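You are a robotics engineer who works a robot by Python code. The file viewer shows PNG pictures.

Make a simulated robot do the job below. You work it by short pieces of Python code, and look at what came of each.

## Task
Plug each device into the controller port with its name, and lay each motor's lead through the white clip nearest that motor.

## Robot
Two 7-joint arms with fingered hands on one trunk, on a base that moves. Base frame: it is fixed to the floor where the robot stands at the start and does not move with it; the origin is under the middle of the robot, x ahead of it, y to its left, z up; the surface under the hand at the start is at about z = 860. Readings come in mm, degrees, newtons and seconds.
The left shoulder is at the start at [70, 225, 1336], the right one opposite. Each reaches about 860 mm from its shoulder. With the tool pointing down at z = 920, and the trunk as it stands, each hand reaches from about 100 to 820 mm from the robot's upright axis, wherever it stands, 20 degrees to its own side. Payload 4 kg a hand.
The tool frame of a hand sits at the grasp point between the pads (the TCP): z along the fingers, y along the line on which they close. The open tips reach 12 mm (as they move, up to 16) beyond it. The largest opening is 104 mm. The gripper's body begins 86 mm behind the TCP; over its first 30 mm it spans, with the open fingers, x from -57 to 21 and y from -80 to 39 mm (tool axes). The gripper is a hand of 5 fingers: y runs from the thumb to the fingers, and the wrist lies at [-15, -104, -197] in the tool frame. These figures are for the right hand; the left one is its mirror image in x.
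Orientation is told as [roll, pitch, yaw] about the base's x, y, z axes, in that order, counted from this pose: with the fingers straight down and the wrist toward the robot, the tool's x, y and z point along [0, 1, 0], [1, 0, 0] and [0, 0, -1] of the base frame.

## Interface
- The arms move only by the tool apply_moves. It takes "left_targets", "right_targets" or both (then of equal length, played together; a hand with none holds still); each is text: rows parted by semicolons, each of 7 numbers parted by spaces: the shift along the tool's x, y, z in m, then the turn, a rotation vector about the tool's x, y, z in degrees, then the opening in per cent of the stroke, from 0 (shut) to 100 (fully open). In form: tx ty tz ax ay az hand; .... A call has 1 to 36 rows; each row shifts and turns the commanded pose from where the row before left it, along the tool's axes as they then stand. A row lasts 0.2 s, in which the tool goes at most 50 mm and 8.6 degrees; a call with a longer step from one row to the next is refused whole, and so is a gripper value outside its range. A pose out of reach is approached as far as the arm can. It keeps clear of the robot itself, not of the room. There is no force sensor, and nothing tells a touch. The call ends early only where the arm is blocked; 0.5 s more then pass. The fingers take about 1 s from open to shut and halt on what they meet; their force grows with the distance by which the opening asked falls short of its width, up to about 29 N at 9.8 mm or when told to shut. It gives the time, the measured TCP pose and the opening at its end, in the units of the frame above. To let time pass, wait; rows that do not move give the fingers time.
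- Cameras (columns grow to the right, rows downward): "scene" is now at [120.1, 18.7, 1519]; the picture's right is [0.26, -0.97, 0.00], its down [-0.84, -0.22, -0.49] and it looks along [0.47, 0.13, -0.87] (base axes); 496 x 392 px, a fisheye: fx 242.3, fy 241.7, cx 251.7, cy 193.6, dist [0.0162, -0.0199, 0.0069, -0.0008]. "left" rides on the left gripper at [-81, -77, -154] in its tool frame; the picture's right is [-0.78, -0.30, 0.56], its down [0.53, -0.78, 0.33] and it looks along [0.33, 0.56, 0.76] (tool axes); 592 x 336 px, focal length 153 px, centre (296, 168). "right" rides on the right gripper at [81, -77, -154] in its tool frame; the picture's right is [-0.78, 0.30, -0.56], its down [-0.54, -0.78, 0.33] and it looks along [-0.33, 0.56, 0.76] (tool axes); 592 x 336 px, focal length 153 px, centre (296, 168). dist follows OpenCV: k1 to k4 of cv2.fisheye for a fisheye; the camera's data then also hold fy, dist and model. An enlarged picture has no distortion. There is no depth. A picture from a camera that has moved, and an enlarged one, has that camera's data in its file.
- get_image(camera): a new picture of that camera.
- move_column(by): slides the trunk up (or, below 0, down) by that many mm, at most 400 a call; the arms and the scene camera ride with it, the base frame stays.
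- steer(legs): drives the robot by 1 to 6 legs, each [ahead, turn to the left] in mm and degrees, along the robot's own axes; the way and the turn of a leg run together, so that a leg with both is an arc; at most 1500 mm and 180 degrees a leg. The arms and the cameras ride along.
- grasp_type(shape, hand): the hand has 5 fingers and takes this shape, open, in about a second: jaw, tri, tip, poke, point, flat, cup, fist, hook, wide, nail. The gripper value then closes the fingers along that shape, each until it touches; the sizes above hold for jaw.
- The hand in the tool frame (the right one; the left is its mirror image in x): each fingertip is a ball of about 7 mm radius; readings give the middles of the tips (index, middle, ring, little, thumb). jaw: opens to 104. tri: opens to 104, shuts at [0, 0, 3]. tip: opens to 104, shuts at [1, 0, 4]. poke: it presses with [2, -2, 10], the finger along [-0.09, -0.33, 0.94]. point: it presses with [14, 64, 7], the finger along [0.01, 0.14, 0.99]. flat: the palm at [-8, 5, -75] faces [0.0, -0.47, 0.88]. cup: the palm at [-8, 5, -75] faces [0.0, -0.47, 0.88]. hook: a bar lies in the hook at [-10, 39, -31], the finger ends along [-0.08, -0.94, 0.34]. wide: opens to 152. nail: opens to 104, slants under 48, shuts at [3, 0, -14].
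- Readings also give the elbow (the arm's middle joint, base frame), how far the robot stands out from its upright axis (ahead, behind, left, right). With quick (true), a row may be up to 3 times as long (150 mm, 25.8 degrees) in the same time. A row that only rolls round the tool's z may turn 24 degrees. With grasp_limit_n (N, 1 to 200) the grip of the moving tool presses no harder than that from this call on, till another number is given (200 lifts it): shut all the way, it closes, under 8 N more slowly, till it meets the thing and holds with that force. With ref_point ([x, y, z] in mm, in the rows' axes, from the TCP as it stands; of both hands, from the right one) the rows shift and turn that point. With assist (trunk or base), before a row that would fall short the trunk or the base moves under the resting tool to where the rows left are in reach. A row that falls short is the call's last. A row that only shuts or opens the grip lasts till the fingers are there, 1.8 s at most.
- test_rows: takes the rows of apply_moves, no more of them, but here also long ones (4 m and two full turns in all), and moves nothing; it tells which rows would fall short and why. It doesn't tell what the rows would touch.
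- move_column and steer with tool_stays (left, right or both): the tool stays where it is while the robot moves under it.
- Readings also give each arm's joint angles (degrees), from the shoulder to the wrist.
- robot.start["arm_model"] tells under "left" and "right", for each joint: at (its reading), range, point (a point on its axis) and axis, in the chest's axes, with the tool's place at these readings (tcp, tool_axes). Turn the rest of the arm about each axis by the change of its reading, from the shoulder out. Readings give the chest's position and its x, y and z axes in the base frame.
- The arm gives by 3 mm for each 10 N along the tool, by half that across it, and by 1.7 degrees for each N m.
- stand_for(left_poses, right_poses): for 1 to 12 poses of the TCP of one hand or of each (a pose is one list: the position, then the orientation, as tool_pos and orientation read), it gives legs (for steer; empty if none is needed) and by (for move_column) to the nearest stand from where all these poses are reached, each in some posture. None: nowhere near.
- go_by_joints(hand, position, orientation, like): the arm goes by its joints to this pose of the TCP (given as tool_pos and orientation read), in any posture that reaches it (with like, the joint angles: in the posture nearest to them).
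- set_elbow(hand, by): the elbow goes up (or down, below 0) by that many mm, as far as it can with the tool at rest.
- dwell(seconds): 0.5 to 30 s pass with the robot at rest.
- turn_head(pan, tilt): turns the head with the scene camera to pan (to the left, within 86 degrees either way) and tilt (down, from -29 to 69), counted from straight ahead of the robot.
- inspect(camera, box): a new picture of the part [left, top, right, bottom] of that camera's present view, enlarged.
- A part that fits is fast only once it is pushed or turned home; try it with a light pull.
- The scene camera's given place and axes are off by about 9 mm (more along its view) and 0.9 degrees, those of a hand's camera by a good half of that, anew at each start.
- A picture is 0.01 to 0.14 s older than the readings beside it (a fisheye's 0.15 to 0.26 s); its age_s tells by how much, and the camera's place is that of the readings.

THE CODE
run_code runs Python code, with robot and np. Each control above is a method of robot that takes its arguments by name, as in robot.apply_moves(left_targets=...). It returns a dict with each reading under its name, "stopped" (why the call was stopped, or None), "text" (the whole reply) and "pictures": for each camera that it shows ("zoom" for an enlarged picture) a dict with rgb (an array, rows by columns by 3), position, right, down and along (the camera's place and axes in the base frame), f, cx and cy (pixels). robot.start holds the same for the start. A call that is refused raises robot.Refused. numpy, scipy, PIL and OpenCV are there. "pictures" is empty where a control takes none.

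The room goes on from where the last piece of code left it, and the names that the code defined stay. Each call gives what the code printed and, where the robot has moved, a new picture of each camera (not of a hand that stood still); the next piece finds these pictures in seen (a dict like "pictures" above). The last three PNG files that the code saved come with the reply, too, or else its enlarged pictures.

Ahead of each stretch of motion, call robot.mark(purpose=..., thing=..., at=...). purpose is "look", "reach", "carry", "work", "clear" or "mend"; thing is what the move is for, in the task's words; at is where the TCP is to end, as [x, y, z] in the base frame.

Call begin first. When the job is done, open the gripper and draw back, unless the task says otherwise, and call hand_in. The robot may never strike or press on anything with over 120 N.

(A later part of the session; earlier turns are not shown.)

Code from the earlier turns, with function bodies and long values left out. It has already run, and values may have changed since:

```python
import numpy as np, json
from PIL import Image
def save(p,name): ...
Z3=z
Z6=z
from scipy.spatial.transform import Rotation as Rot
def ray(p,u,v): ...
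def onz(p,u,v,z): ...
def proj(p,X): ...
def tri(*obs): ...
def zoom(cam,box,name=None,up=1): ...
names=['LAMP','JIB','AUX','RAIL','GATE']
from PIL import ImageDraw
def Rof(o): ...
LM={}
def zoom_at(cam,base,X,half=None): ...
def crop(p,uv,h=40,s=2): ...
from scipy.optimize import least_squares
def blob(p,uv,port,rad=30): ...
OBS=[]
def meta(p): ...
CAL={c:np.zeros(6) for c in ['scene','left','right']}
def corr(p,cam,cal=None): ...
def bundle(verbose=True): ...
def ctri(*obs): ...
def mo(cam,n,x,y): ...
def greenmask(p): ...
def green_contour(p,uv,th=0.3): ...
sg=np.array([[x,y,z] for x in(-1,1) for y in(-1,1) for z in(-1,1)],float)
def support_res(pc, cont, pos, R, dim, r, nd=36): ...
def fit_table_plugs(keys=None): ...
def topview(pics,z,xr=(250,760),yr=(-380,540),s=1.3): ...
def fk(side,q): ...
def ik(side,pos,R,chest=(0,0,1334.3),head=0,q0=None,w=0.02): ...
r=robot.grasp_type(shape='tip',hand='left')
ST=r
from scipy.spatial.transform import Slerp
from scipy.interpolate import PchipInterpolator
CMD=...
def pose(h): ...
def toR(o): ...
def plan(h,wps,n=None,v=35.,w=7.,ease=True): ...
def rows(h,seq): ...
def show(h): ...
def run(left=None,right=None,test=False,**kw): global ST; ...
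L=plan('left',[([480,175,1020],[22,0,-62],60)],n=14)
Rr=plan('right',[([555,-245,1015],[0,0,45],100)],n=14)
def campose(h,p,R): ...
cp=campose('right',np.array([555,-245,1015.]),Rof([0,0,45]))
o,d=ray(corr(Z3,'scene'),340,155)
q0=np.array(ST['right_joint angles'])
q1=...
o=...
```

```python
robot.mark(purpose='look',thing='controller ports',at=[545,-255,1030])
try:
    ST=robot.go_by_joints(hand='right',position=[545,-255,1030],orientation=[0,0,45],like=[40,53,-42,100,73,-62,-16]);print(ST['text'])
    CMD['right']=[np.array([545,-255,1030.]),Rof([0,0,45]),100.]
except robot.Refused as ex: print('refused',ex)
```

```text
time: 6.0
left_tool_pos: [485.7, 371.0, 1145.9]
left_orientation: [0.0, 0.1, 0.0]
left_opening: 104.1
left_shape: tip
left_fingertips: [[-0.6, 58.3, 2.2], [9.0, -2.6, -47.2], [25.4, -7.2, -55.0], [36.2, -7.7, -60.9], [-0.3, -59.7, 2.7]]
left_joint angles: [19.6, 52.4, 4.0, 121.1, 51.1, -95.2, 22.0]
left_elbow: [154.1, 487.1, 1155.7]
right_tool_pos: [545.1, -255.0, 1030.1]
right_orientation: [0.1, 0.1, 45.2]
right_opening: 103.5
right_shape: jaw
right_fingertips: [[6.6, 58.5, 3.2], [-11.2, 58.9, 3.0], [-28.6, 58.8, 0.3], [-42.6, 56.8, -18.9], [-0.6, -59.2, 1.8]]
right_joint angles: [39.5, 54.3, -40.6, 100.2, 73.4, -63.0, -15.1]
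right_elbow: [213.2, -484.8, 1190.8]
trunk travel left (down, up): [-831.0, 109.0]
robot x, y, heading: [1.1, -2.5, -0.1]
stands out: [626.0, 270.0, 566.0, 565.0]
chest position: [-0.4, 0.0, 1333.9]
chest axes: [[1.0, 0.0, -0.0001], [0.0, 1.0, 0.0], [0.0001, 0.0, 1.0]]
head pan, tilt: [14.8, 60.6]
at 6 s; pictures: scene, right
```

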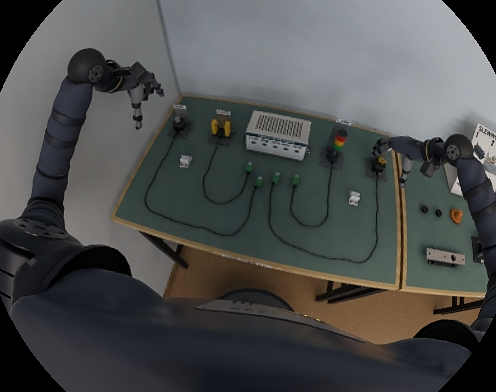

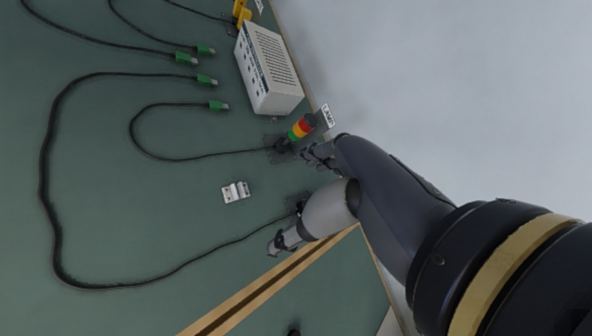

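```python
def axes(p):
    A=np.array([p['right'],p['down'],p['along']]).T;U,_,Vt=np.linalg.svd(A);return U@Vt
VIEWS=[]
for cam in CAL:
    oo=[o for o in OBS if o[0]==cam]
    VIEWS.append(dict(cam=cam,pos=np.array(oo[0][1]['position']),A=axes(oo[0][1]),d=np.zeros(6),obs={n:np.array([(q[0]-p['cx'])/p['f'],(q[1]-p['cy'])/p['f'],1]) for _,p,n,q in oo}))
def base(cam): return robot.get_image(camera=cam)['pictures'][cam]
def observe(cam,fn=None,only=None,rad=25,skip=()):
    b=base(cam);bc=corr(b,cam);V=dict(cam=cam,pos=np.array(b['position']),A=axes(b),d=np.zeros(6),obs={})
    M=Image.new('RGB',(120*8,120*3));i=0;got=[]
    for n,X in LM.items():
        if (only and n not in only) or n in skip: continue
        p=None
        for z in got:
            u,v=proj(corr(z,cam),X);H,W=z['rgb'].shape[:2]
            if 70<u<W-70 and 70<v<H-70: p=z;break
        if p is None:
            p=zoom_at(cam,bc,X)
            if p is None: continue
            got.append(p)
        uv=proj(corr(p,cam),X);q=blob(p,uv,n in names,rad)
        c,o=crop(p,uv if q is None else q,60,1);d=ImageDraw.Draw(c);d.text((2,2),n,fill=(255,255,0))
        if q is not None:
            x,y=q-o;d.ellipse([x-1,y-1,x+1,y+1],fill=(255,0,0))
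            V['obs'][n]=np.array([(q[0]-p['cx'])/p['f'],(q[1]-p['cy'])/p['f'],1])
        if i<24: M.paste(c,(120*(i%8),120*(i//8)))
        i+=1
    if fn: M.save(fn)
    VIEWS.append(V);print(cam,len(VIEWS)-1,list(V['obs']))
    return V
def bundle(verbose=1,sp=0.2,sr=0.06):
    ns=list(LM);cams=list(CAL);ix={n:i for i,n in enumerate(ns)};N=len(ns)
    gz=[[ix[n] for n in ns if n[0] in 'rglj'],[ix[n] for n in ns if n[0]=='c'],[ix[n] for n in names]]
    pre=[(cams.index(V['cam']),np.array([ix[n] for n in V['obs']],int),np.array([d/np.linalg.norm(d) for d in V['obs'].values()]).reshape(-1,3)) for V in VIEWS]
    def res(x,raw=False):
        cal=x[:18].reshape(3,6);P=x[18:18+3*N].reshape(N,3);D=x[18+3*N:].reshape(-1,6);r=[]
        Rc=Rot.from_rotvec(np.radians(cal[:,3:])).as_matrix();Rd=Rot.from_rotvec(np.radians(D[:,3:])).as_matrix()
        for j,(V,(c,I,dd)) in enumerate(zip(VIEWS,pre)):
            o=V['pos']+V['A']@(cal[c,:3]+D[j,:3]);B=V['A']@Rc[c]@Rd[j];e=P[I]-o
            err=np.cross(e,dd@B.T)
            r.append(err if raw else (err/np.hypot(0.12,np.linalg.norm(e,axis=1)*0.0003)[:,None]).ravel())
        if raw: return r
        s=np.array([[1],[.6],[.6]]);r+=[(cal[:,:3]/(6*s)).ravel(),(cal[:,3:]/(0.55*s)).ravel(),(D[:,:3]/sp).ravel(),(D[:,3:]/sr).ravel()]
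        for g,sd in zip(gz,(0.2,0.2,0.1)): r.append((P[g,2]-P[g,2].mean())/sd)
        return np.concatenate(r)
    x0=np.concatenate([CAL[c] for c in cams]+[LM[n] for n in ns]+[V['d'] for V in VIEWS])
    s=least_squares(res,x0,loss='soft_l1',f_scale=2.0,x_scale='jac',max_nfev=60)
    sd=np.sqrt(np.diag(np.linalg.inv(s.jac.T@s.jac)))
    for i,c in enumerate(cams):
        CAL[c]=s.x[6*i:6*i+6];print(c,CAL[c].round(2),'+-',sd[6*i:6*i+6].round(2))
    for n in ns:
        LM[n]=s.x[18+3*ix[n]:21+3*ix[n]]
        if verbose==2 or n in ('LAMP','GATE','cl2','cr1','g2'): print(n,LM[n].round(2),sd[18+3*ix[n]:21+3*ix[n]].round(2))
    for j,(V,e) in enumerate(zip(VIEWS,res(s.x,True))):
        V['d']=s.x[18+3*N+6*j:24+3*N+6*j];e=np.linalg.norm(e,axis=1)
        if len(e): print(j,V['cam'],len(e),'rms %.2f'%np.sqrt((e**2).mean()),'worst',list(V['obs'])[e.argmax()],e.max().round(2),'d',V['d'].round(2))
robot.mark(purpose='reach',thing='JIB plug',at=[531,50,877])
L=plan('left',[([470,190,1040],[18,0,-60],60)],n=13)
run(L)
observe('right','a.png',rad=45);observe('left','b.png',rad=45)
```

```text
t 9.1 stopped None chest [-0.3, -0.1, 1333.9]
left pos [ 470.7  190.9 1040.6] ori [18.1, 0.0, -59.9] open 63.8 err [0.7 0.9 0.6] [ 0.05 -0.09  0.1 ] q [19.0, 44.6, -24.5, 126.1, 48.6, -74.3, -20.6] tips [0.0, 38.4, 4.2] [-0.3, -38.6, 2.8]
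right 3 ['LAMP', 'JIB', 'AUX', 'RAIL', 'GATE', 'g1', 'g2', 'g3', 'l1', 'l2', 'l3', 'j1', 'j3', 'cr1', 'cr2']
left 4 ['LAMP', 'JIB', 'AUX', 'RAIL', 'GATE', 'r1', 'r2', 'r3', 'g1', 'g2', 'g3', 'l1', 'l2', 'l4', 'j1', 'j2', 'cl1', 'cl2', 'cl3', 'cr1', 'cr2']
at 9 s; pictures: scene, left, a.png, b.png
```

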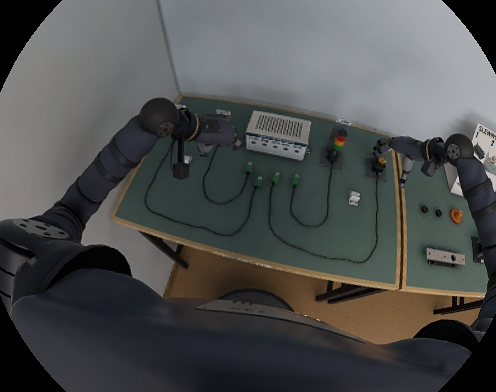

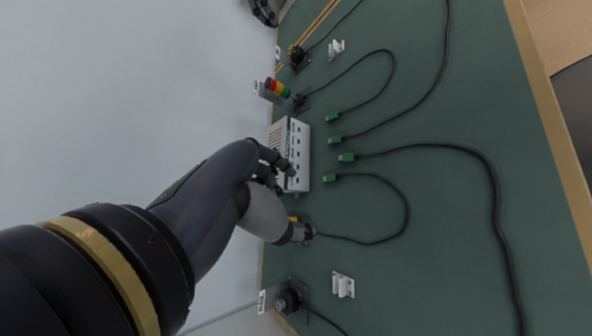

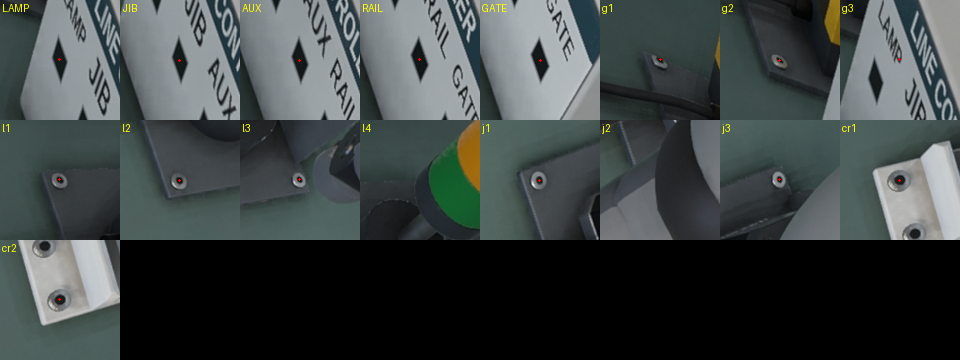

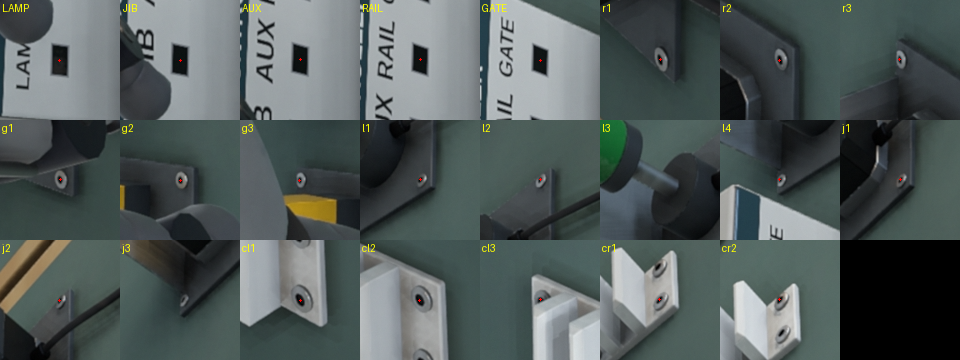

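```python
VIEWS[3]['obs'].pop('g3');VIEWS[4]['obs'].pop('cl3')
bundle(2)
PP,DIM=fit_table_plugs()
```

```text
scene [-5.43  1.77  3.03 -0.46  0.42  0.37] +- [1.42 1.64 2.71 0.12 0.11 0.1 ]
left [-4.1   0.75  0.79 -0.02 -0.01 -0.16] +- [1.54 0.61 1.93 0.1  0.07 0.07]
right [ 1.06 -0.42  4.42 -0.54  0.28 -0.11] +- [1.25 0.94 2.18 0.08 0.09 0.09]
LAMP [633.07 145.31 906.78] [0.64 0.55 2.16]
JIB [633.12 109.35 906.78] [0.62 0.55 2.16]
AUX [633.14  73.36 906.78] [0.61 0.54 2.16]
RAIL [633.18  37.32 906.78] [0.6  0.55 2.16]
GATE [633.21   1.33 906.79] [0.59 0.56 2.16]
r1 [639.06 476.93 867.89] [1.01 0.92 2.16]
r2 [639.19 409.2  867.88] [0.92 0.81 2.15]
r3 [706.93 409.02 867.89] [1.   0.84 2.15]
g1 [639.19 307.13 867.89] [0.81 0.68 2.15]
g2 [639.3  239.29 867.83] [0.74 0.61 2.15]
g3 [707.18 239.29 867.86] [0.82 0.66 2.15]
l1 [639.58 -92.72 867.87] [0.63 0.61 2.15]
l2 [ 639.55 -160.72  867.91] [0.66 0.67 2.15]
l3 [ 707.54 -160.71  867.85] [0.71 0.71 2.16]
l4 [707.51 -92.69 867.94] [0.7  0.69 2.16]
j1 [ 639.78 -262.89  867.8 ] [0.74 0.77 2.15]
j2 [ 639.7  -330.89  867.88] [0.84 0.94 2.16]
j3 [ 707.58 -262.78  867.84] [0.8  0.83 2.15]
cl1 [515.44 367.21 867.76] [0.83 0.7  2.15]
cl2 [515.43 349.18 867.74] [0.81 0.68 2.15]
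cl3 [551.14 349.22 867.75] [0.82 0.69 2.15]
cr1 [ 515.66 -202.8   867.77] [0.7  0.66 2.14]
cr2 [ 515.7  -220.88  867.82] [0.71 0.68 2.14]
0 scene 22 rms 0.16 worst g2 0.34 d [-0.01  0.    0.   -0.01  0.    0.  ]
1 left 15 rms 0.05 worst g2 0.08 d [ 0.    0.01 -0.04 -0.02 -0.    0.  ]
2 right 15 rms 0.07 worst l2 0.13 d [ 0.08 -0.02 -0.13  0.01  0.05  0.02]
3 right 14 rms 0.07 worst g1 0.13 d [-0.07  0.02  0.14 -0.03 -0.04 -0.03]
4 left 20 rms 0.08 worst l2 0.18 d [-0.01 -0.01  0.04  0.02  0.   -0.01]
dims [26.35 17.86 14.76  2.21] rms 0.2
GATE [551.2 141.2 869.    5.3  -0.7  -2.2]
RAIL [504.2 100.5 869.4  -6.5   0.2  -0.7]
JIB [533.2  50.  869.2  -6.4  -0.1  -0.9]
LAMP [541.9 -14.7 869.1  -2.2  -0.1  -1. ]
at 9 s; pictures: none, as the robot has not moved
```

```python
TILT=40
def Rg(yaw,pitch=0): return Rot.from_euler('ZY',[yaw,pitch],degrees=True).as_matrix()@Rof([TILT,0,-90])
def tcp_for(G,R,dz=4.): return np.array(G)-R@[0,0,dz]
def grasp_point(n):
    x=PP[n];a=np.radians(x[3]);return x[:3]+np.array([np.cos(a),np.sin(a),0])*-2+[0,0,1.3]
G=grasp_point('JIB');R=Rg(PP['JIB'][3]);print(G,tcp_for(G,R))
L=plan('left',[(tcp_for(G+[-25,12,70],R),Rg(PP['JIB'][3]+3),38),(tcp_for(G+[-6,1,30],R),R,33)],v=30,w=6)
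print(len(L));run(L,test=True)
run(L)
observe('left','b.png',rad=25)
z=zoom_at('right',corr(base('right'),'right'),G+[0,0,15]);Image.fromarray(z['rgb']).resize((1184,672),Image.BICUBIC).save('a.png')
```

```text
[531.23798171  50.18807088 870.46342044] [528.68297823  50.47577175 873.52759821]
12
every row is in reach
left fingertips at the last pose, as now bent (base frame): [[521.0, 13.0, 900.0], [500.0, 58.0, 945.0], [507.0, 60.0, 962.0], [512.0, 60.0, 973.0], [529.0, 90.0, 901.0]]
t 12.1 stopped None chest [-0.5, -0.1, 1334.0]
left pos [522.4  50.2 902.9] ori [40.1, 0.0, -96.3] open 33.8 err [-0.3 -1.3 -0.6] [-0.01 -0.1   0.12] q [24.2, 31.9, -51.0, 98.8, 49.6, -38.6, -68.4] tips [0.3, 23.6, 4.1] [-0.2, -25.1, 3.4]
left 5 ['LAMP', 'JIB', 'AUX']
at 12 s; pictures: scene, left, b.png, a.png
```

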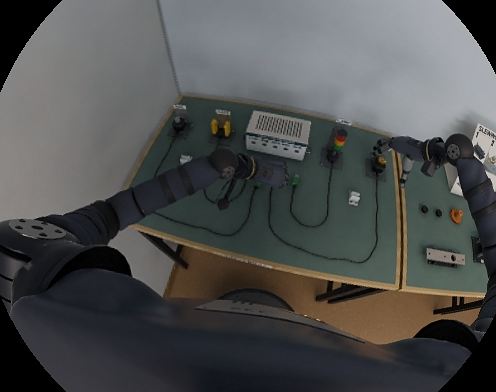

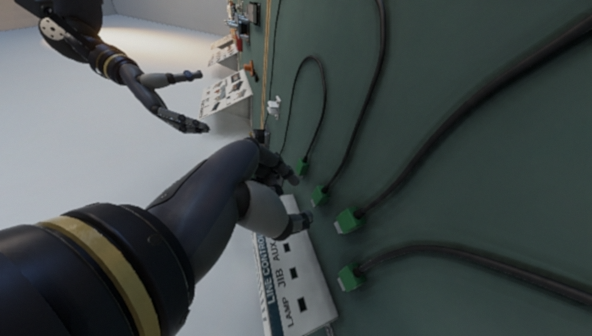

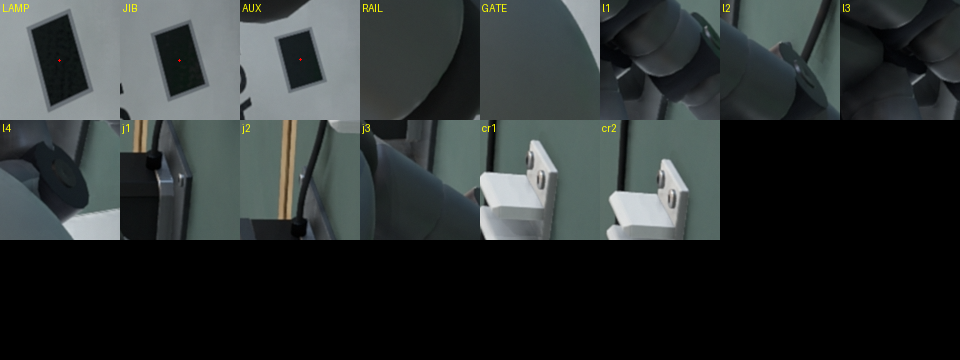

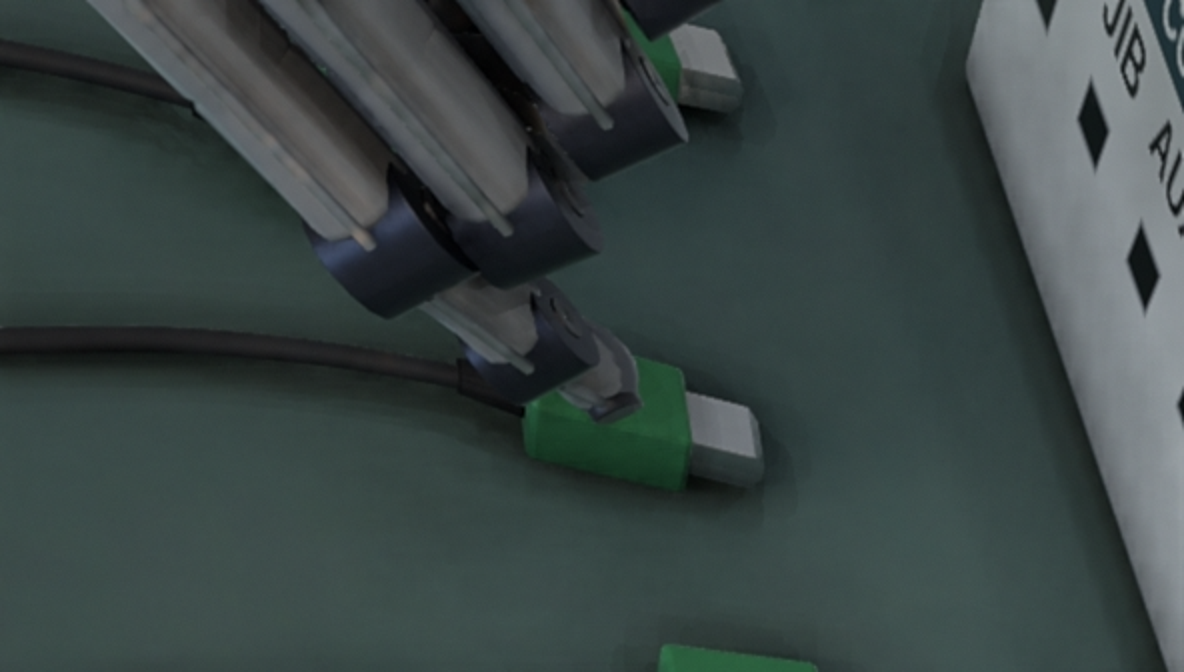

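```python
bundle(1)
PP,DIM=fit_table_plugs()
def cview(cam,box=None,X=None,half=None):
    if X is not None: return corr(zoom_at(cam,corr(base(cam),cam),X,half),cam)
    return corr(zoom(cam,box),cam)
def draw_box(d,pc,pos,R,dim,s,col):
    C=[proj(pc,pos+R@(c*np.array(dim)/2))*s for c in sg]
    for i in range(8):
        for j in range(i):
            if np.abs(sg[i]-sg[j]).sum()==2: d.line([*C[i],*C[j]],fill=col)
def draw_ball(d,pc,X,r,s,col):
    e=X-pc['position'];e/=np.linalg.norm(e);a=np.cross(e,[0.1,0.2,1]);a/=np.linalg.norm(a);b=np.cross(e,a)
    d.line([tuple(proj(pc,X+r*(a*np.cos(t)+b*np.sin(t)))*s) for t in np.linspace(0,2*np.pi,40)],fill=col)
def up(pc,s=2,gam=0.8):
    im=Image.fromarray((255*(pc['rgb']/255.)**gam).astype(np.uint8));im=im.resize((im.width*s,im.height*s),Image.BICUBIC);return im,ImageDraw.Draw(im)
def tips(h):
    p,R=pose(h);return [p+R@np.array(t) for t in ST[h+'_fingertips']]
def PR(x): return x[:3],Rot.from_euler('ZYX',x[3:6],degrees=True).as_matrix()
for cam,fn,X in (('left','a.png',G+[0,0,18]),('right','b.png',G+[0,-10,15])):
    pc=cview(cam,X=X,half=(60,36) if cam=='left' else None);im,d=up(pc)
    for t in tips('left'): draw_ball(d,pc,t,7,2,(255,0,0))
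    for n in PP: draw_box(d,pc,*PR(PP[n]),DIM[:3],2,(255,255,0))
    im.save(fn)
```

```text
scene [-5.67  1.86  4.01 -0.45  0.45  0.37] +- [1.39 1.58 2.1  0.12 0.11 0.09]
left [-3.69  0.81  1.36  0.01 -0.01 -0.18] +- [1.3  0.55 1.42 0.09 0.07 0.07]
right [ 0.77 -0.56  4.82 -0.54  0.29 -0.12] +- [0.96 0.86 1.68 0.08 0.09 0.08]
LAMP [633.05 145.27 906.71] [0.5  0.55 1.58]
GATE [633.21   1.42 906.72] [0.48 0.55 1.59]
g2 [639.25 239.09 867.82] [0.58 0.59 1.57]
cl2 [515.55 348.85 867.64] [0.64 0.63 1.6 ]
cr1 [ 515.8  -202.53  867.67] [0.61 0.59 1.59]
0 scene 22 rms 0.16 worst g1 0.35 d [-0.01  0.    0.   -0.    0.    0.  ]
1 left 15 rms 0.05 worst g2 0.08 d [ 0.02  0.02 -0.04 -0.03  0.01 -0.  ]
2 right 15 rms 0.07 worst l4 0.13 d [ 0.06  0.   -0.13  0.    0.05  0.02]
3 right 14 rms 0.07 worst g1 0.14 d [-0.06 -0.    0.15 -0.02 -0.04 -0.02]
4 left 20 rms 0.08 worst l4 0.18 d [-0.08  0.01 -0.    0.01 -0.03  0.01]
5 left 3 rms 0.05 worst LAMP 0.07 d [ 0.04 -0.02  0.05  0.02  0.01 -0.01]
dims [26.34 17.84 14.76  2.21] rms 0.2
GATE [551.4 141.2 868.7   5.3  -0.7  -2.2]
RAIL [504.5 100.5 869.1  -6.5   0.1  -0.7]
JIB [533.5  50.  868.9  -6.4  -0.1  -0.9]
LAMP [542.1 -14.6 868.9  -2.2  -0.1  -1. ]
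at 12 s; pictures: a.png, b.png
```

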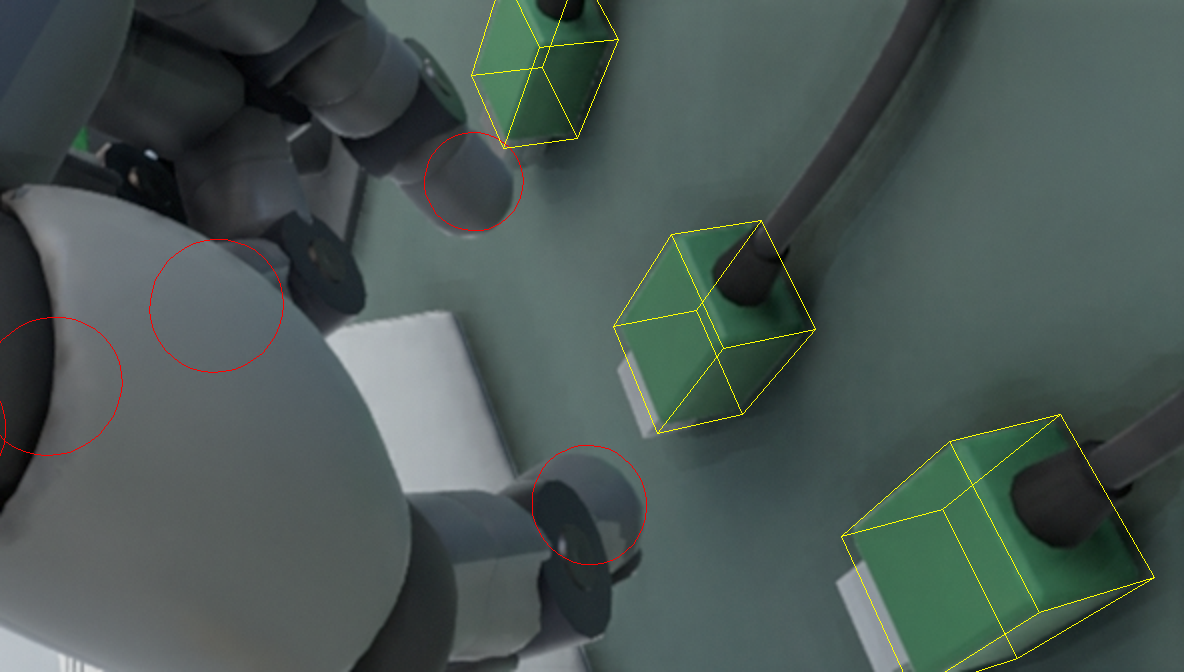

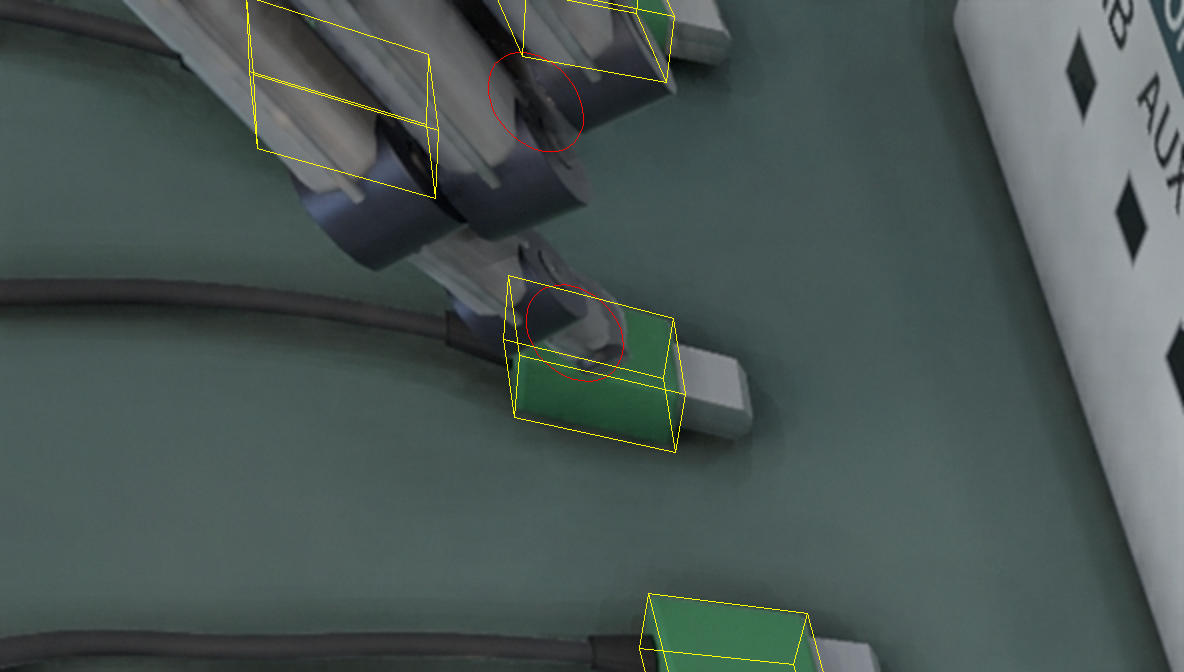

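```python
import inspect as _i
src_fix=True
_old=least_squares
ZS=866.5
def bundle(verbose=1,sp=0.2,sr=0.06):
    ns=list(LM);cams=list(CAL);ix={n:i for i,n in enumerate(ns)};N=len(ns)
    gz=[[ix[n] for n in ns if n[0] in 'rglj'],[ix[n] for n in ns if n[0]=='c'],[ix[n] for n in names]]
    pre=[(cams.index(V['cam']),np.array([ix[n] for n in V['obs']],int),np.array([d/np.linalg.norm(d) for d in V['obs'].values()]).reshape(-1,3)) for V in VIEWS]
    def res(x,raw=False):
        cal=x[:18].reshape(3,6);P=x[18:18+3*N].reshape(N,3);D=x[18+3*N:].reshape(-1,6);r=[]
        Rc=Rot.from_rotvec(np.radians(cal[:,3:])).as_matrix();Rd=Rot.from_rotvec(np.radians(D[:,3:])).as_matrix()
        for j,(V,(c,I,dd)) in enumerate(zip(VIEWS,pre)):
            o=V['pos']+V['A']@(cal[c,:3]+D[j,:3]);B=V['A']@Rc[c]@Rd[j];e=P[I]-o
            err=np.cross(e,dd@B.T)
            r.append(err if raw else (err/np.hypot(0.12,np.linalg.norm(e,axis=1)*0.0003)[:,None]).ravel())
        if raw: return r
        s=np.array([[1],[.6],[.6]]);r+=[(cal[:,:3]/(6*s)).ravel(),(cal[:,3:]/(0.55*s)).ravel(),(D[:,:3]/sp).ravel(),(D[:,3:]/sr).ravel()]
        for g,sd in zip(gz,(0.2,0.2,0.1)): r.append((P[g,2]-P[g,2].mean())/sd)
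        r.append([(P[gz[0],2].mean()-ZS)/0.5])
        return np.concatenate(r)
    x0=np.concatenate([CAL[c] for c in cams]+[LM[n] for n in ns]+[V['d'] for V in VIEWS])
    s=least_squares(res,x0,loss='soft_l1',f_scale=2.0,x_scale='jac',max_nfev=60)
    sd=np.sqrt(np.diag(np.linalg.inv(s.jac.T@s.jac)))
    for i,c in enumerate(cams):
        CAL[c]=s.x[6*i:6*i+6];print(c,CAL[c].round(2),'+-',sd[6*i:6*i+6].round(2))
    for n in ns:
        LM[n]=s.x[18+3*ix[n]:21+3*ix[n]]
        if verbose==2 or n in ('LAMP','GATE','cl2','cr1','g2'): print(n,LM[n].round(2),sd[18+3*ix[n]:21+3*ix[n]].round(2))
    for j,(V,e) in enumerate(zip(VIEWS,res(s.x,True))):
        V['d']=s.x[18+3*N+6*j:24+3*N+6*j];e=np.linalg.norm(e,axis=1)
        if len(e) and (verbose==2 or j>=len(VIEWS)-2): print(j,V['cam'],len(e),'rms %.2f'%np.sqrt((e**2).mean()),'worst',list(V['obs'])[e.argmax()],e.max().round(2),'d',V['d'].round(2))
bundle(1);PP,DIM=fit_table_plugs()
G=grasp_point('JIB');R=Rg(PP['JIB'][3]);T=tcp_for(G,R)+[0,0.3,0.3];print(G,T)
run(plan('left',[(T,R,30)],n=5))
for cam,fn in (('left','a.png'),('right','b.png')):
    pc=cview(cam,X=G);im,d=up(pc)
    for t in tips('left'): draw_ball(d,pc,t,7,2,(255,0,0))
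    im.save(fn)
```

```text
scene [-5.3   2.39  5.5  -0.45  0.44  0.36] +- [1.31 1.45 1.13 0.12 0.1  0.09]
left [-2.72  0.77  2.43 -0.   -0.01 -0.18] +- [0.58 0.55 0.64 0.09 0.07 0.07]
right [ 0.16 -0.06  6.07 -0.53  0.3  -0.12] +- [0.63 0.63 0.79 0.08 0.09 0.08]
LAMP [633.17 145.02 905.45] [0.48 0.46 0.52]
GATE [633.33   1.24 905.46] [0.46 0.5  0.52]
g2 [639.37 238.81 866.58] [0.57 0.49 0.5 ]
cl2 [515.71 348.51 866.39] [0.61 0.49 0.57]
cr1 [ 516.   -202.61  866.42] [0.56 0.59 0.55]
4 left 20 rms 0.08 worst l4 0.19 d [-0.09 -0.01  0.02  0.01 -0.04  0.01]
5 left 3 rms 0.03 worst LAMP 0.04 d [ 0.07 -0.02  0.03  0.02  0.02 -0.02]
dims [26.35 17.83 14.77  2.23] rms 0.22
GATE [551.5 140.9 867.6   5.3  -0.7  -2.3]
RAIL [504.6 100.2 868.   -6.5   0.1  -0.7]
JIB [533.6  49.8 867.8  -6.4  -0.1  -0.9]
LAMP [542.3 -14.8 867.7  -2.2  -0.   -1. ]
[531.63215966  50.00249416 869.0645494 ] [529.0770352   50.58911864 872.42872717]
t 13.6 stopped None chest [-0.5, -0.2, 1334.2]
left pos [529.4  50.  873. ] ori [40.0, -0.1, -96.2] open 31.2 err [ 0.3 -0.6  0.6] [-0.1   0.01  0.2 ] q [23.7, 29.9, -51.8, 92.8, 52.1, -34.9, -73.6] tips [0.2, 23.2, 3.6] [0.7, -23.1, 3.3]
at 14 s; pictures: scene, left, a.png, b.png
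```

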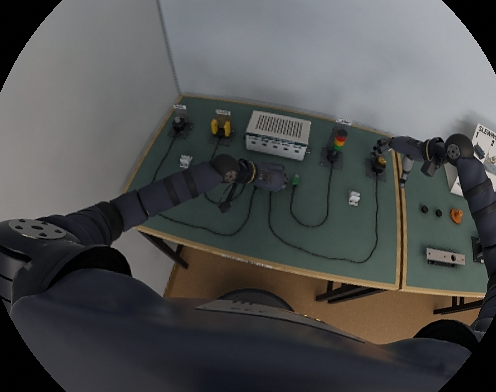

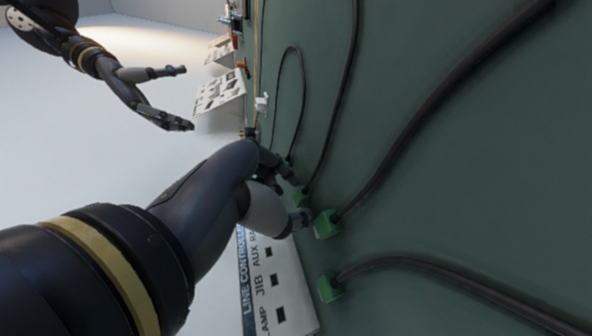

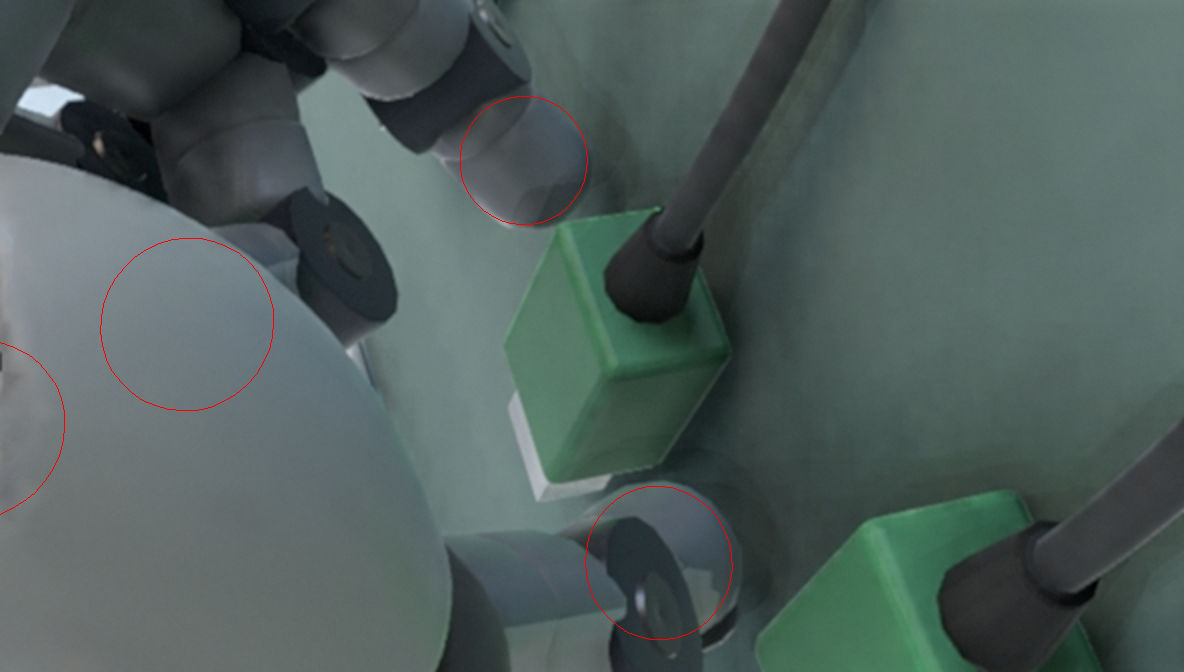

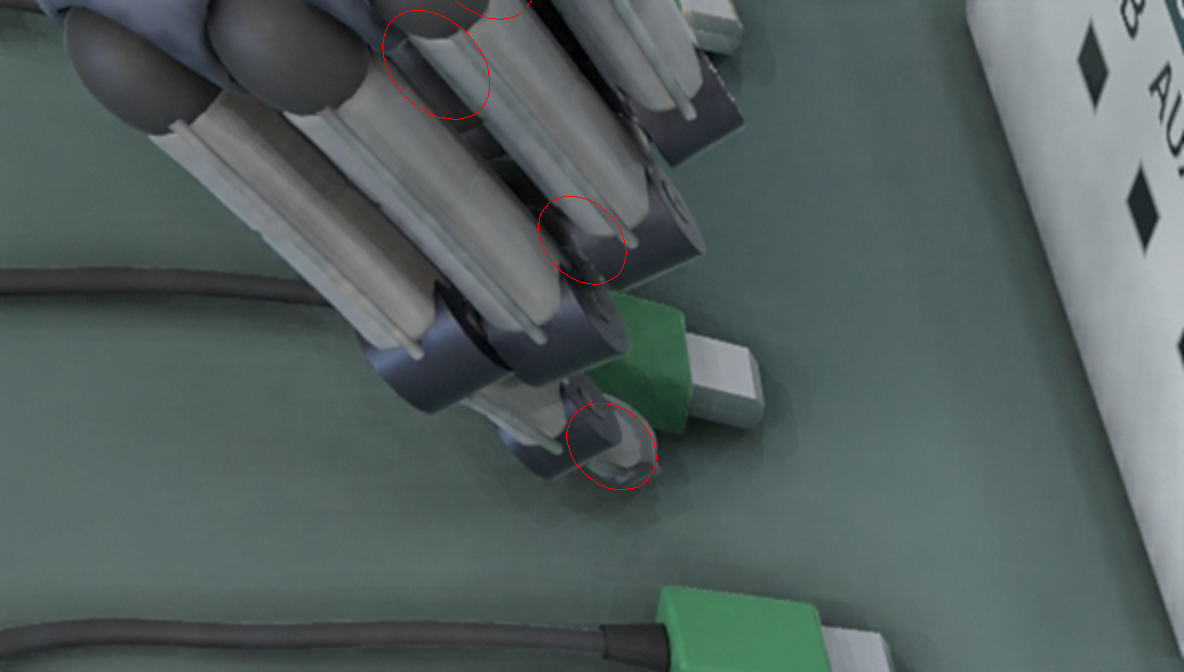

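```python
for (u,v) in [(626,345),(705,255),(745,125)]:
    o,dd=ray(pc,u/2,v/2)
    print([ (o+dd*((G[1]-k)-o[1])/dd[1]-G).round(0) for k in (30,40,50)])
def grip(h,gs,**kw):
    p,R,_=CMD[h];return run(**{h:[(p,R,g) for g in gs]},**kw)
grip('left',[0],grasp_limit_n=20)
print(ST['left_fingertips'])
for cam,fn in (('left','a.png'),('right','b.png')):
    pc=cview(cam,X=G);im,d=up(pc)
    for t in tips('left'): draw_ball(d,pc,t,7,2,(255,0,0))
    draw_box(d,pc,*PR(PP['JIB']),DIM[:3],2,(255,255,0))
    im.save(fn)
```

```text
[array([ -4., -30.,  33.]), array([ -8., -40.,  43.]), array([-11., -50.,  53.])]
[array([  5., -30.,  54.]), array([  1., -40.,  63.]), array([ -2., -50.,  73.])]
[array([  7., -30.,  79.]), array([  3., -40.,  88.]), array([ -0., -50.,  96.])]
t 15.1 stopped None chest [-0.5, -0.1, 1334.2]
left pos [529.1  50.4 871.7] ori [40.0, 0.0, -96.2] open 11.7 err [ 0.  -0.2 -0.7] [-0.  -0.   0.2] q [23.6, 30.0, -51.8, 92.8, 52.0, -34.9, -73.6] tips [-0.6, 13.6, 4.3] [-0.4, -13.9, 1.5]
[[-0.6, 13.6, 4.3], [9.3, -2.7, -53.0], [25.3, -7.2, -61.3], [36.7, -7.0, -67.1], [-0.4, -13.9, 1.5]]
at 15 s; pictures: scene, left, a.png, b.png
```

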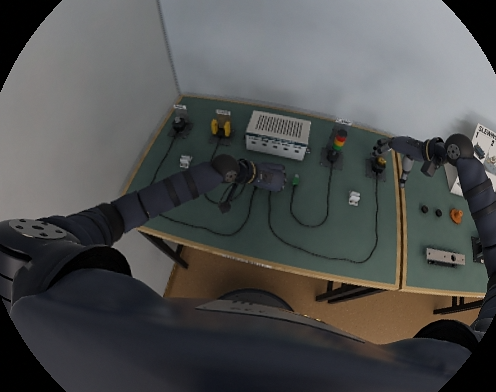

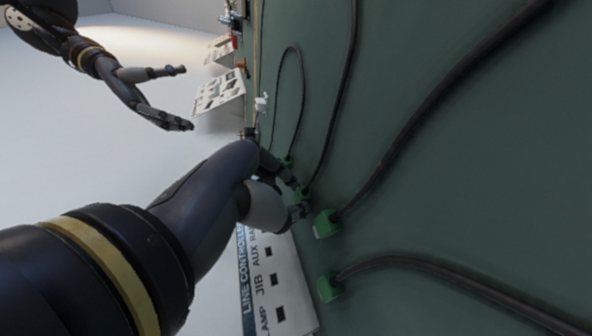

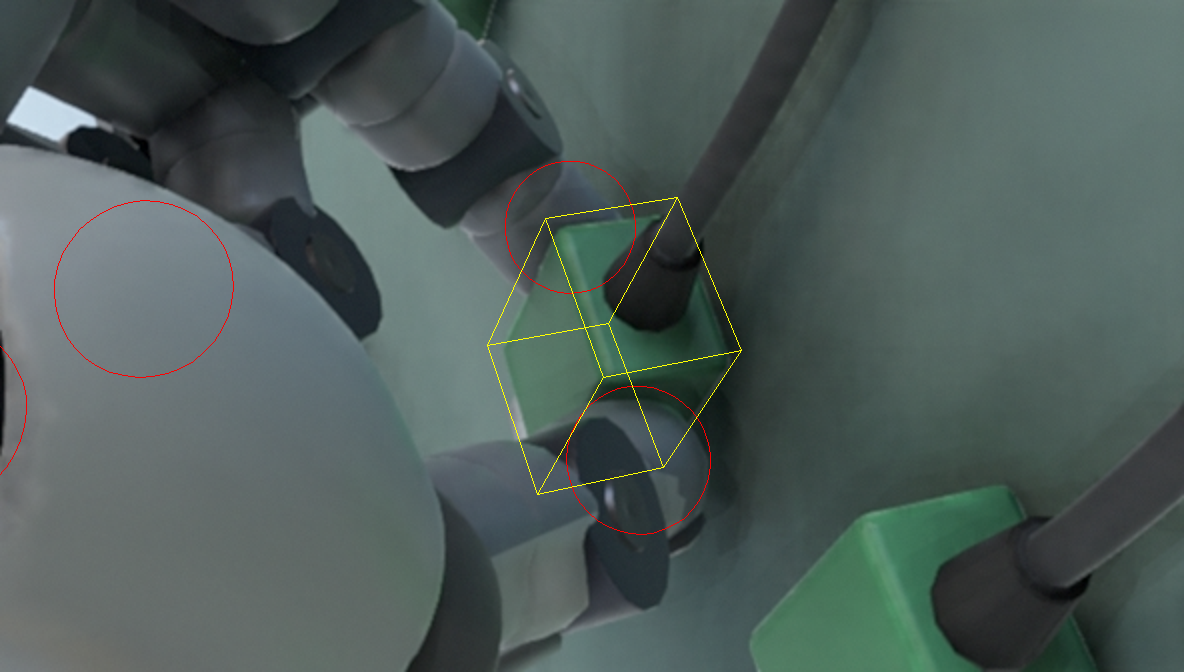

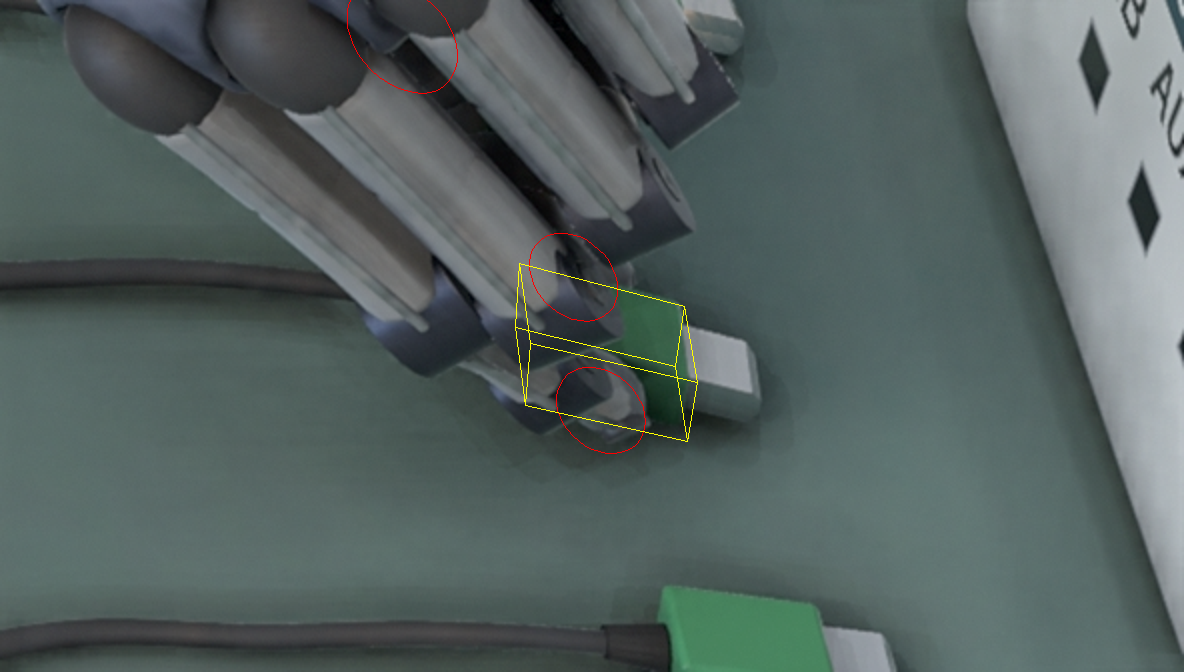

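```python
def set_inhand(pos,Rp):
    global IH
    p,R=pose('left');IH=(R.T@(pos-p),R.T@Rp)
def plug_now():
    p,R=pose('left');return p+R@IH[0],R@IH[1]
def tcp_from_plug(pos,Rp):
    R=Rp@IH[1].T;return np.array(pos)-R@IH[0],R
set_inhand(PP['JIB'][:3],Rot.from_euler('z',PP['JIB'][3],degrees=True).as_matrix())
def port_pose(n,gap):
    return LM[n]-[13.1+12+gap,0,0]
T,R=tcp_from_plug(port_pose('JIB',12),np.eye(3));print(T)
robot.mark(purpose='carry',thing='JIB plug',at=[round(float(x)) for x in T])
p0=CMD['left'][0]
run(plan('left',[(p0+[4,0,18],None),(p0+[38,10,42],Rg(-3)),(T,R)],v=14,w=3))
for cam,fn in (('left','a.png'),('right','b.png')):
    pc=cview(cam,X=plug_now()[0]+[8,0,0]);im,d=up(pc)
    draw_box(d,pc,*plug_now(),DIM[:3],2,(255,255,0))
    im.save(fn)
pc=cview('scene',X=plug_now()[0]);up(pc)[0].save('c.png')
```

```text
[591.55202498 109.20243695 909.39427193]
t 17.9 stopped None chest [-0.4, 0.1, 1334.2]
left pos [592.  109.5 911. ] ori [40.2, 0.0, -90.0] open 11.6 err [0.4 0.3 1.6] [ 0.  -0.2 -0.2] q [29.7, 33.0, -48.0, 88.8, 58.6, -37.2, -74.0] tips [-0.6, 13.6, 4.3] [-1.1, -14.1, 3.1]
at 18 s; pictures: scene, left, a.png, b.png, c.png
```

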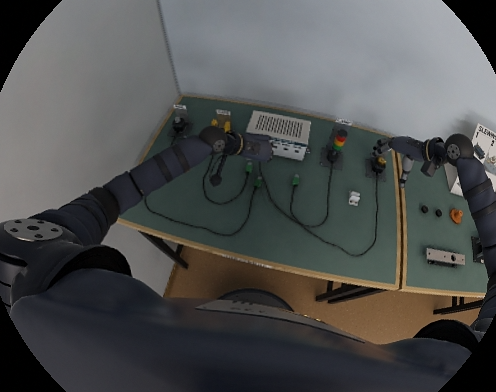

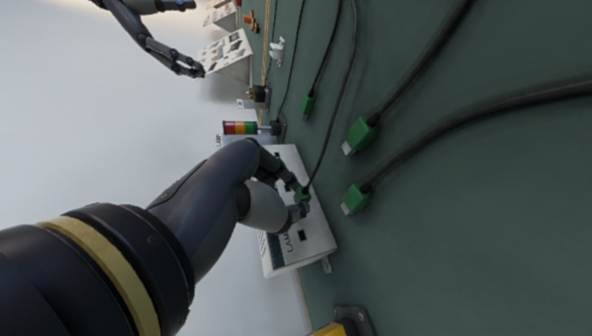

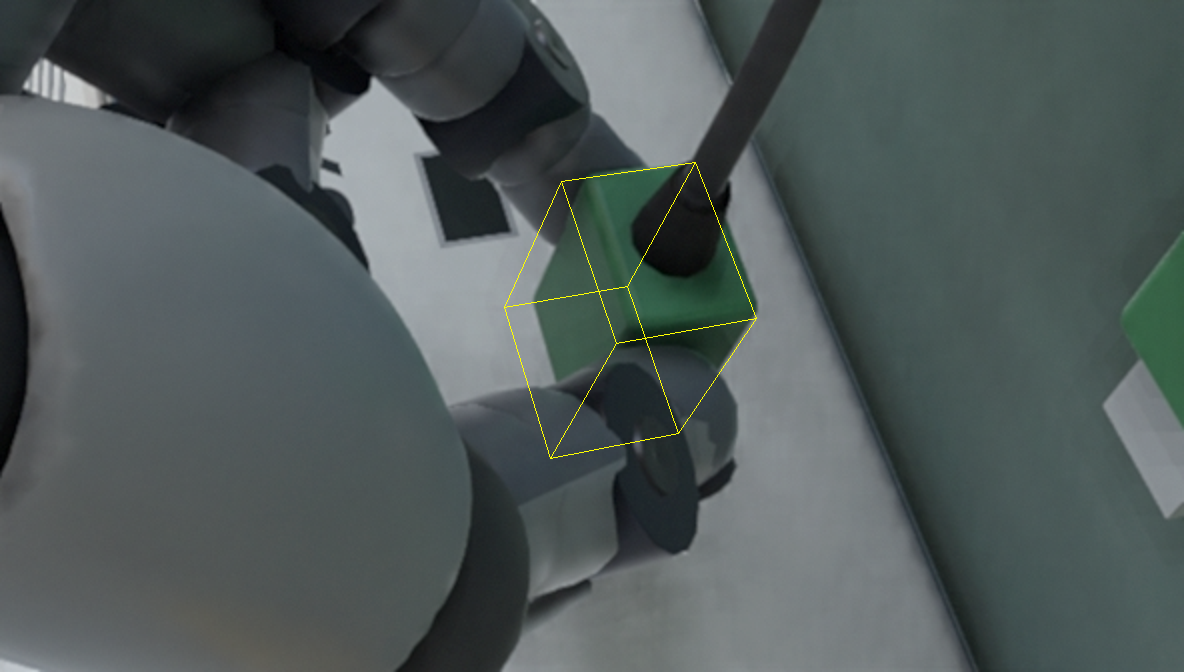

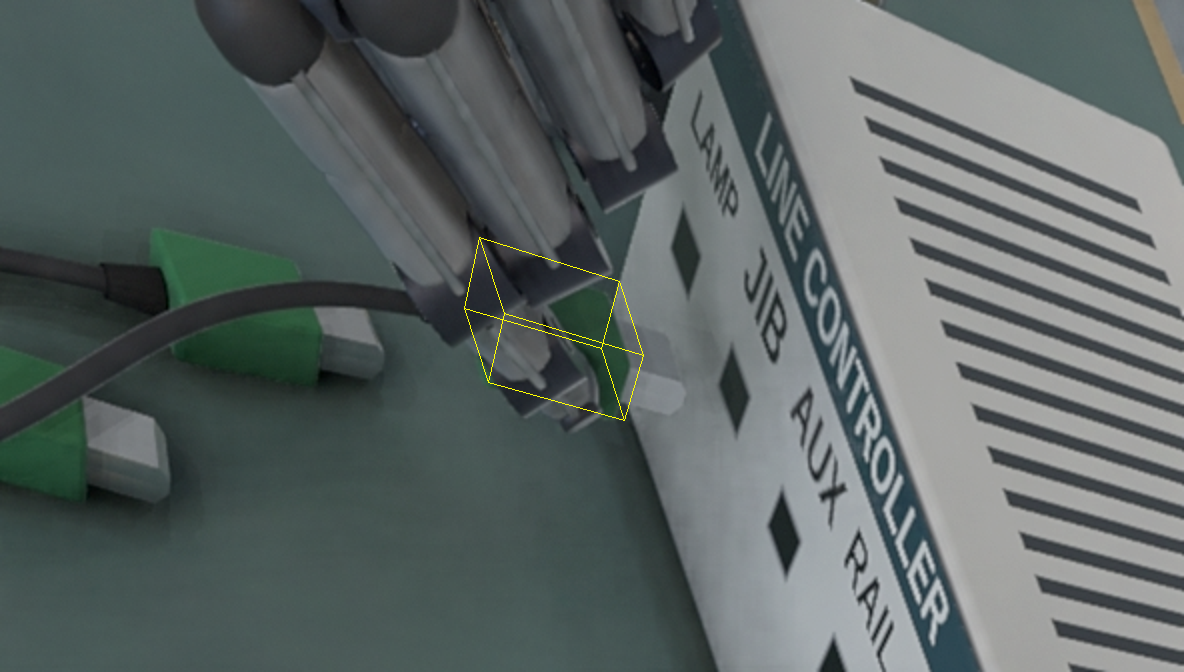

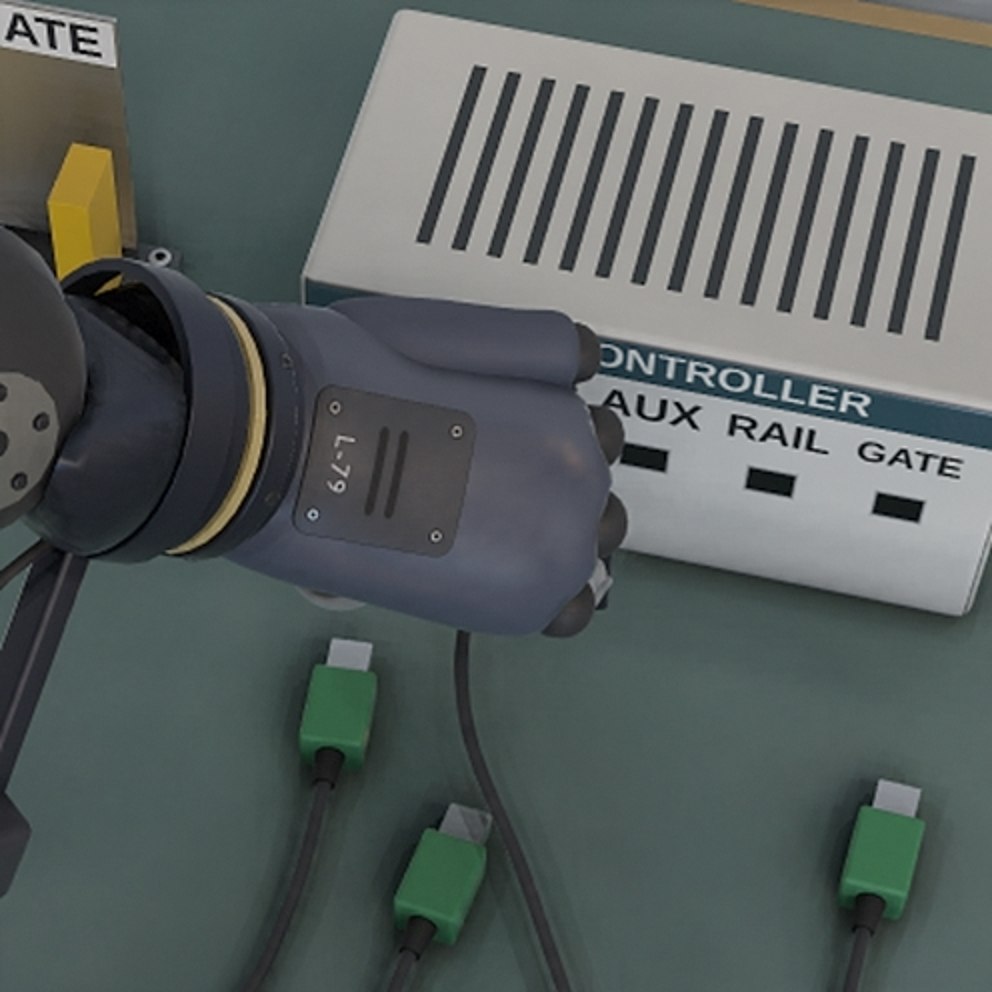

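```python
def rays(pc,pts):
    pts=np.array(pts,float);d=((pts[:,0]-pc['cx'])/pc['f'])[:,None]*pc['right']+((pts[:,1]-pc['cy'])/pc['f'])[:,None]*pc['down']+pc['along']
    return d/np.linalg.norm(d,axis=1)[:,None]
def ray_box(o,D,pos,R,dim,r):
    ol=R.T@(o-pos);Dl=D@R;t0=-(Dl@ol);lo=t0-25;hi=t0+25;h=np.array(dim)/2-r
    def f(t):
        q=np.abs(ol+Dl*t[:,None])-h;return np.linalg.norm(np.maximum(q,0),axis=1)+np.minimum(q.max(1),0)-r
    for _ in range(34):
        a=lo+(hi-lo)*0.382;b=lo+(hi-lo)*0.618;m=f(a)<f(b);hi=np.where(m,b,hi);lo=np.where(m,lo,a)
    return f((lo+hi)/2)
def gcont(pc,X,th=0.3,step=10):
    c=green_contour(pc,proj(pc,X),th);return c[::step]
def enh(pc,X,h=60,s=8,lo=None,hi=None):
    uv=proj(pc,X);u,v=int(uv[0])-h,int(uv[1])-h
    a=np.array(Image.fromarray(pc['rgb']).crop((u,v,u+2*h,v+2*h)).resize((2*h*s,2*h*s),Image.BICUBIC)).astype(float)
    lo=np.percentile(a,1) if lo is None else lo;hi=np.percentile(a,99.5) if hi is None else hi
    im=Image.fromarray(np.clip((a-lo)/(hi-lo)*255,0,255).astype(np.uint8));return im,np.array([u,v]),s
X,Rp=plug_now()
PCs={c:cview(c,X=X+[8,0,0]) for c in ('left','right')}
im,o,s=enh(PCs['right'],X+[15,0,0]);d=ImageDraw.Draw(im);print(o,s)
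for q in gcont(PCs['right'],X+[10,0,5]): x,y=(q-o)*s;d.ellipse([x-1,y-1,x+1,y+1],fill=(255,0,0))
im.save('a.png')
im,o,s=enh(PCs['left'],X,h=100,s=5);d=ImageDraw.Draw(im);print(o,s)
for q in gcont(PCs['left'],X): x,y=(q-o)*s;d.ellipse([x-1,y-1,x+1,y+1],fill=(255,0,0))
im.save('b.png')
```

```text
[255 117] 8
[211  56] 5
at 18 s; pictures: a.png, b.png
```

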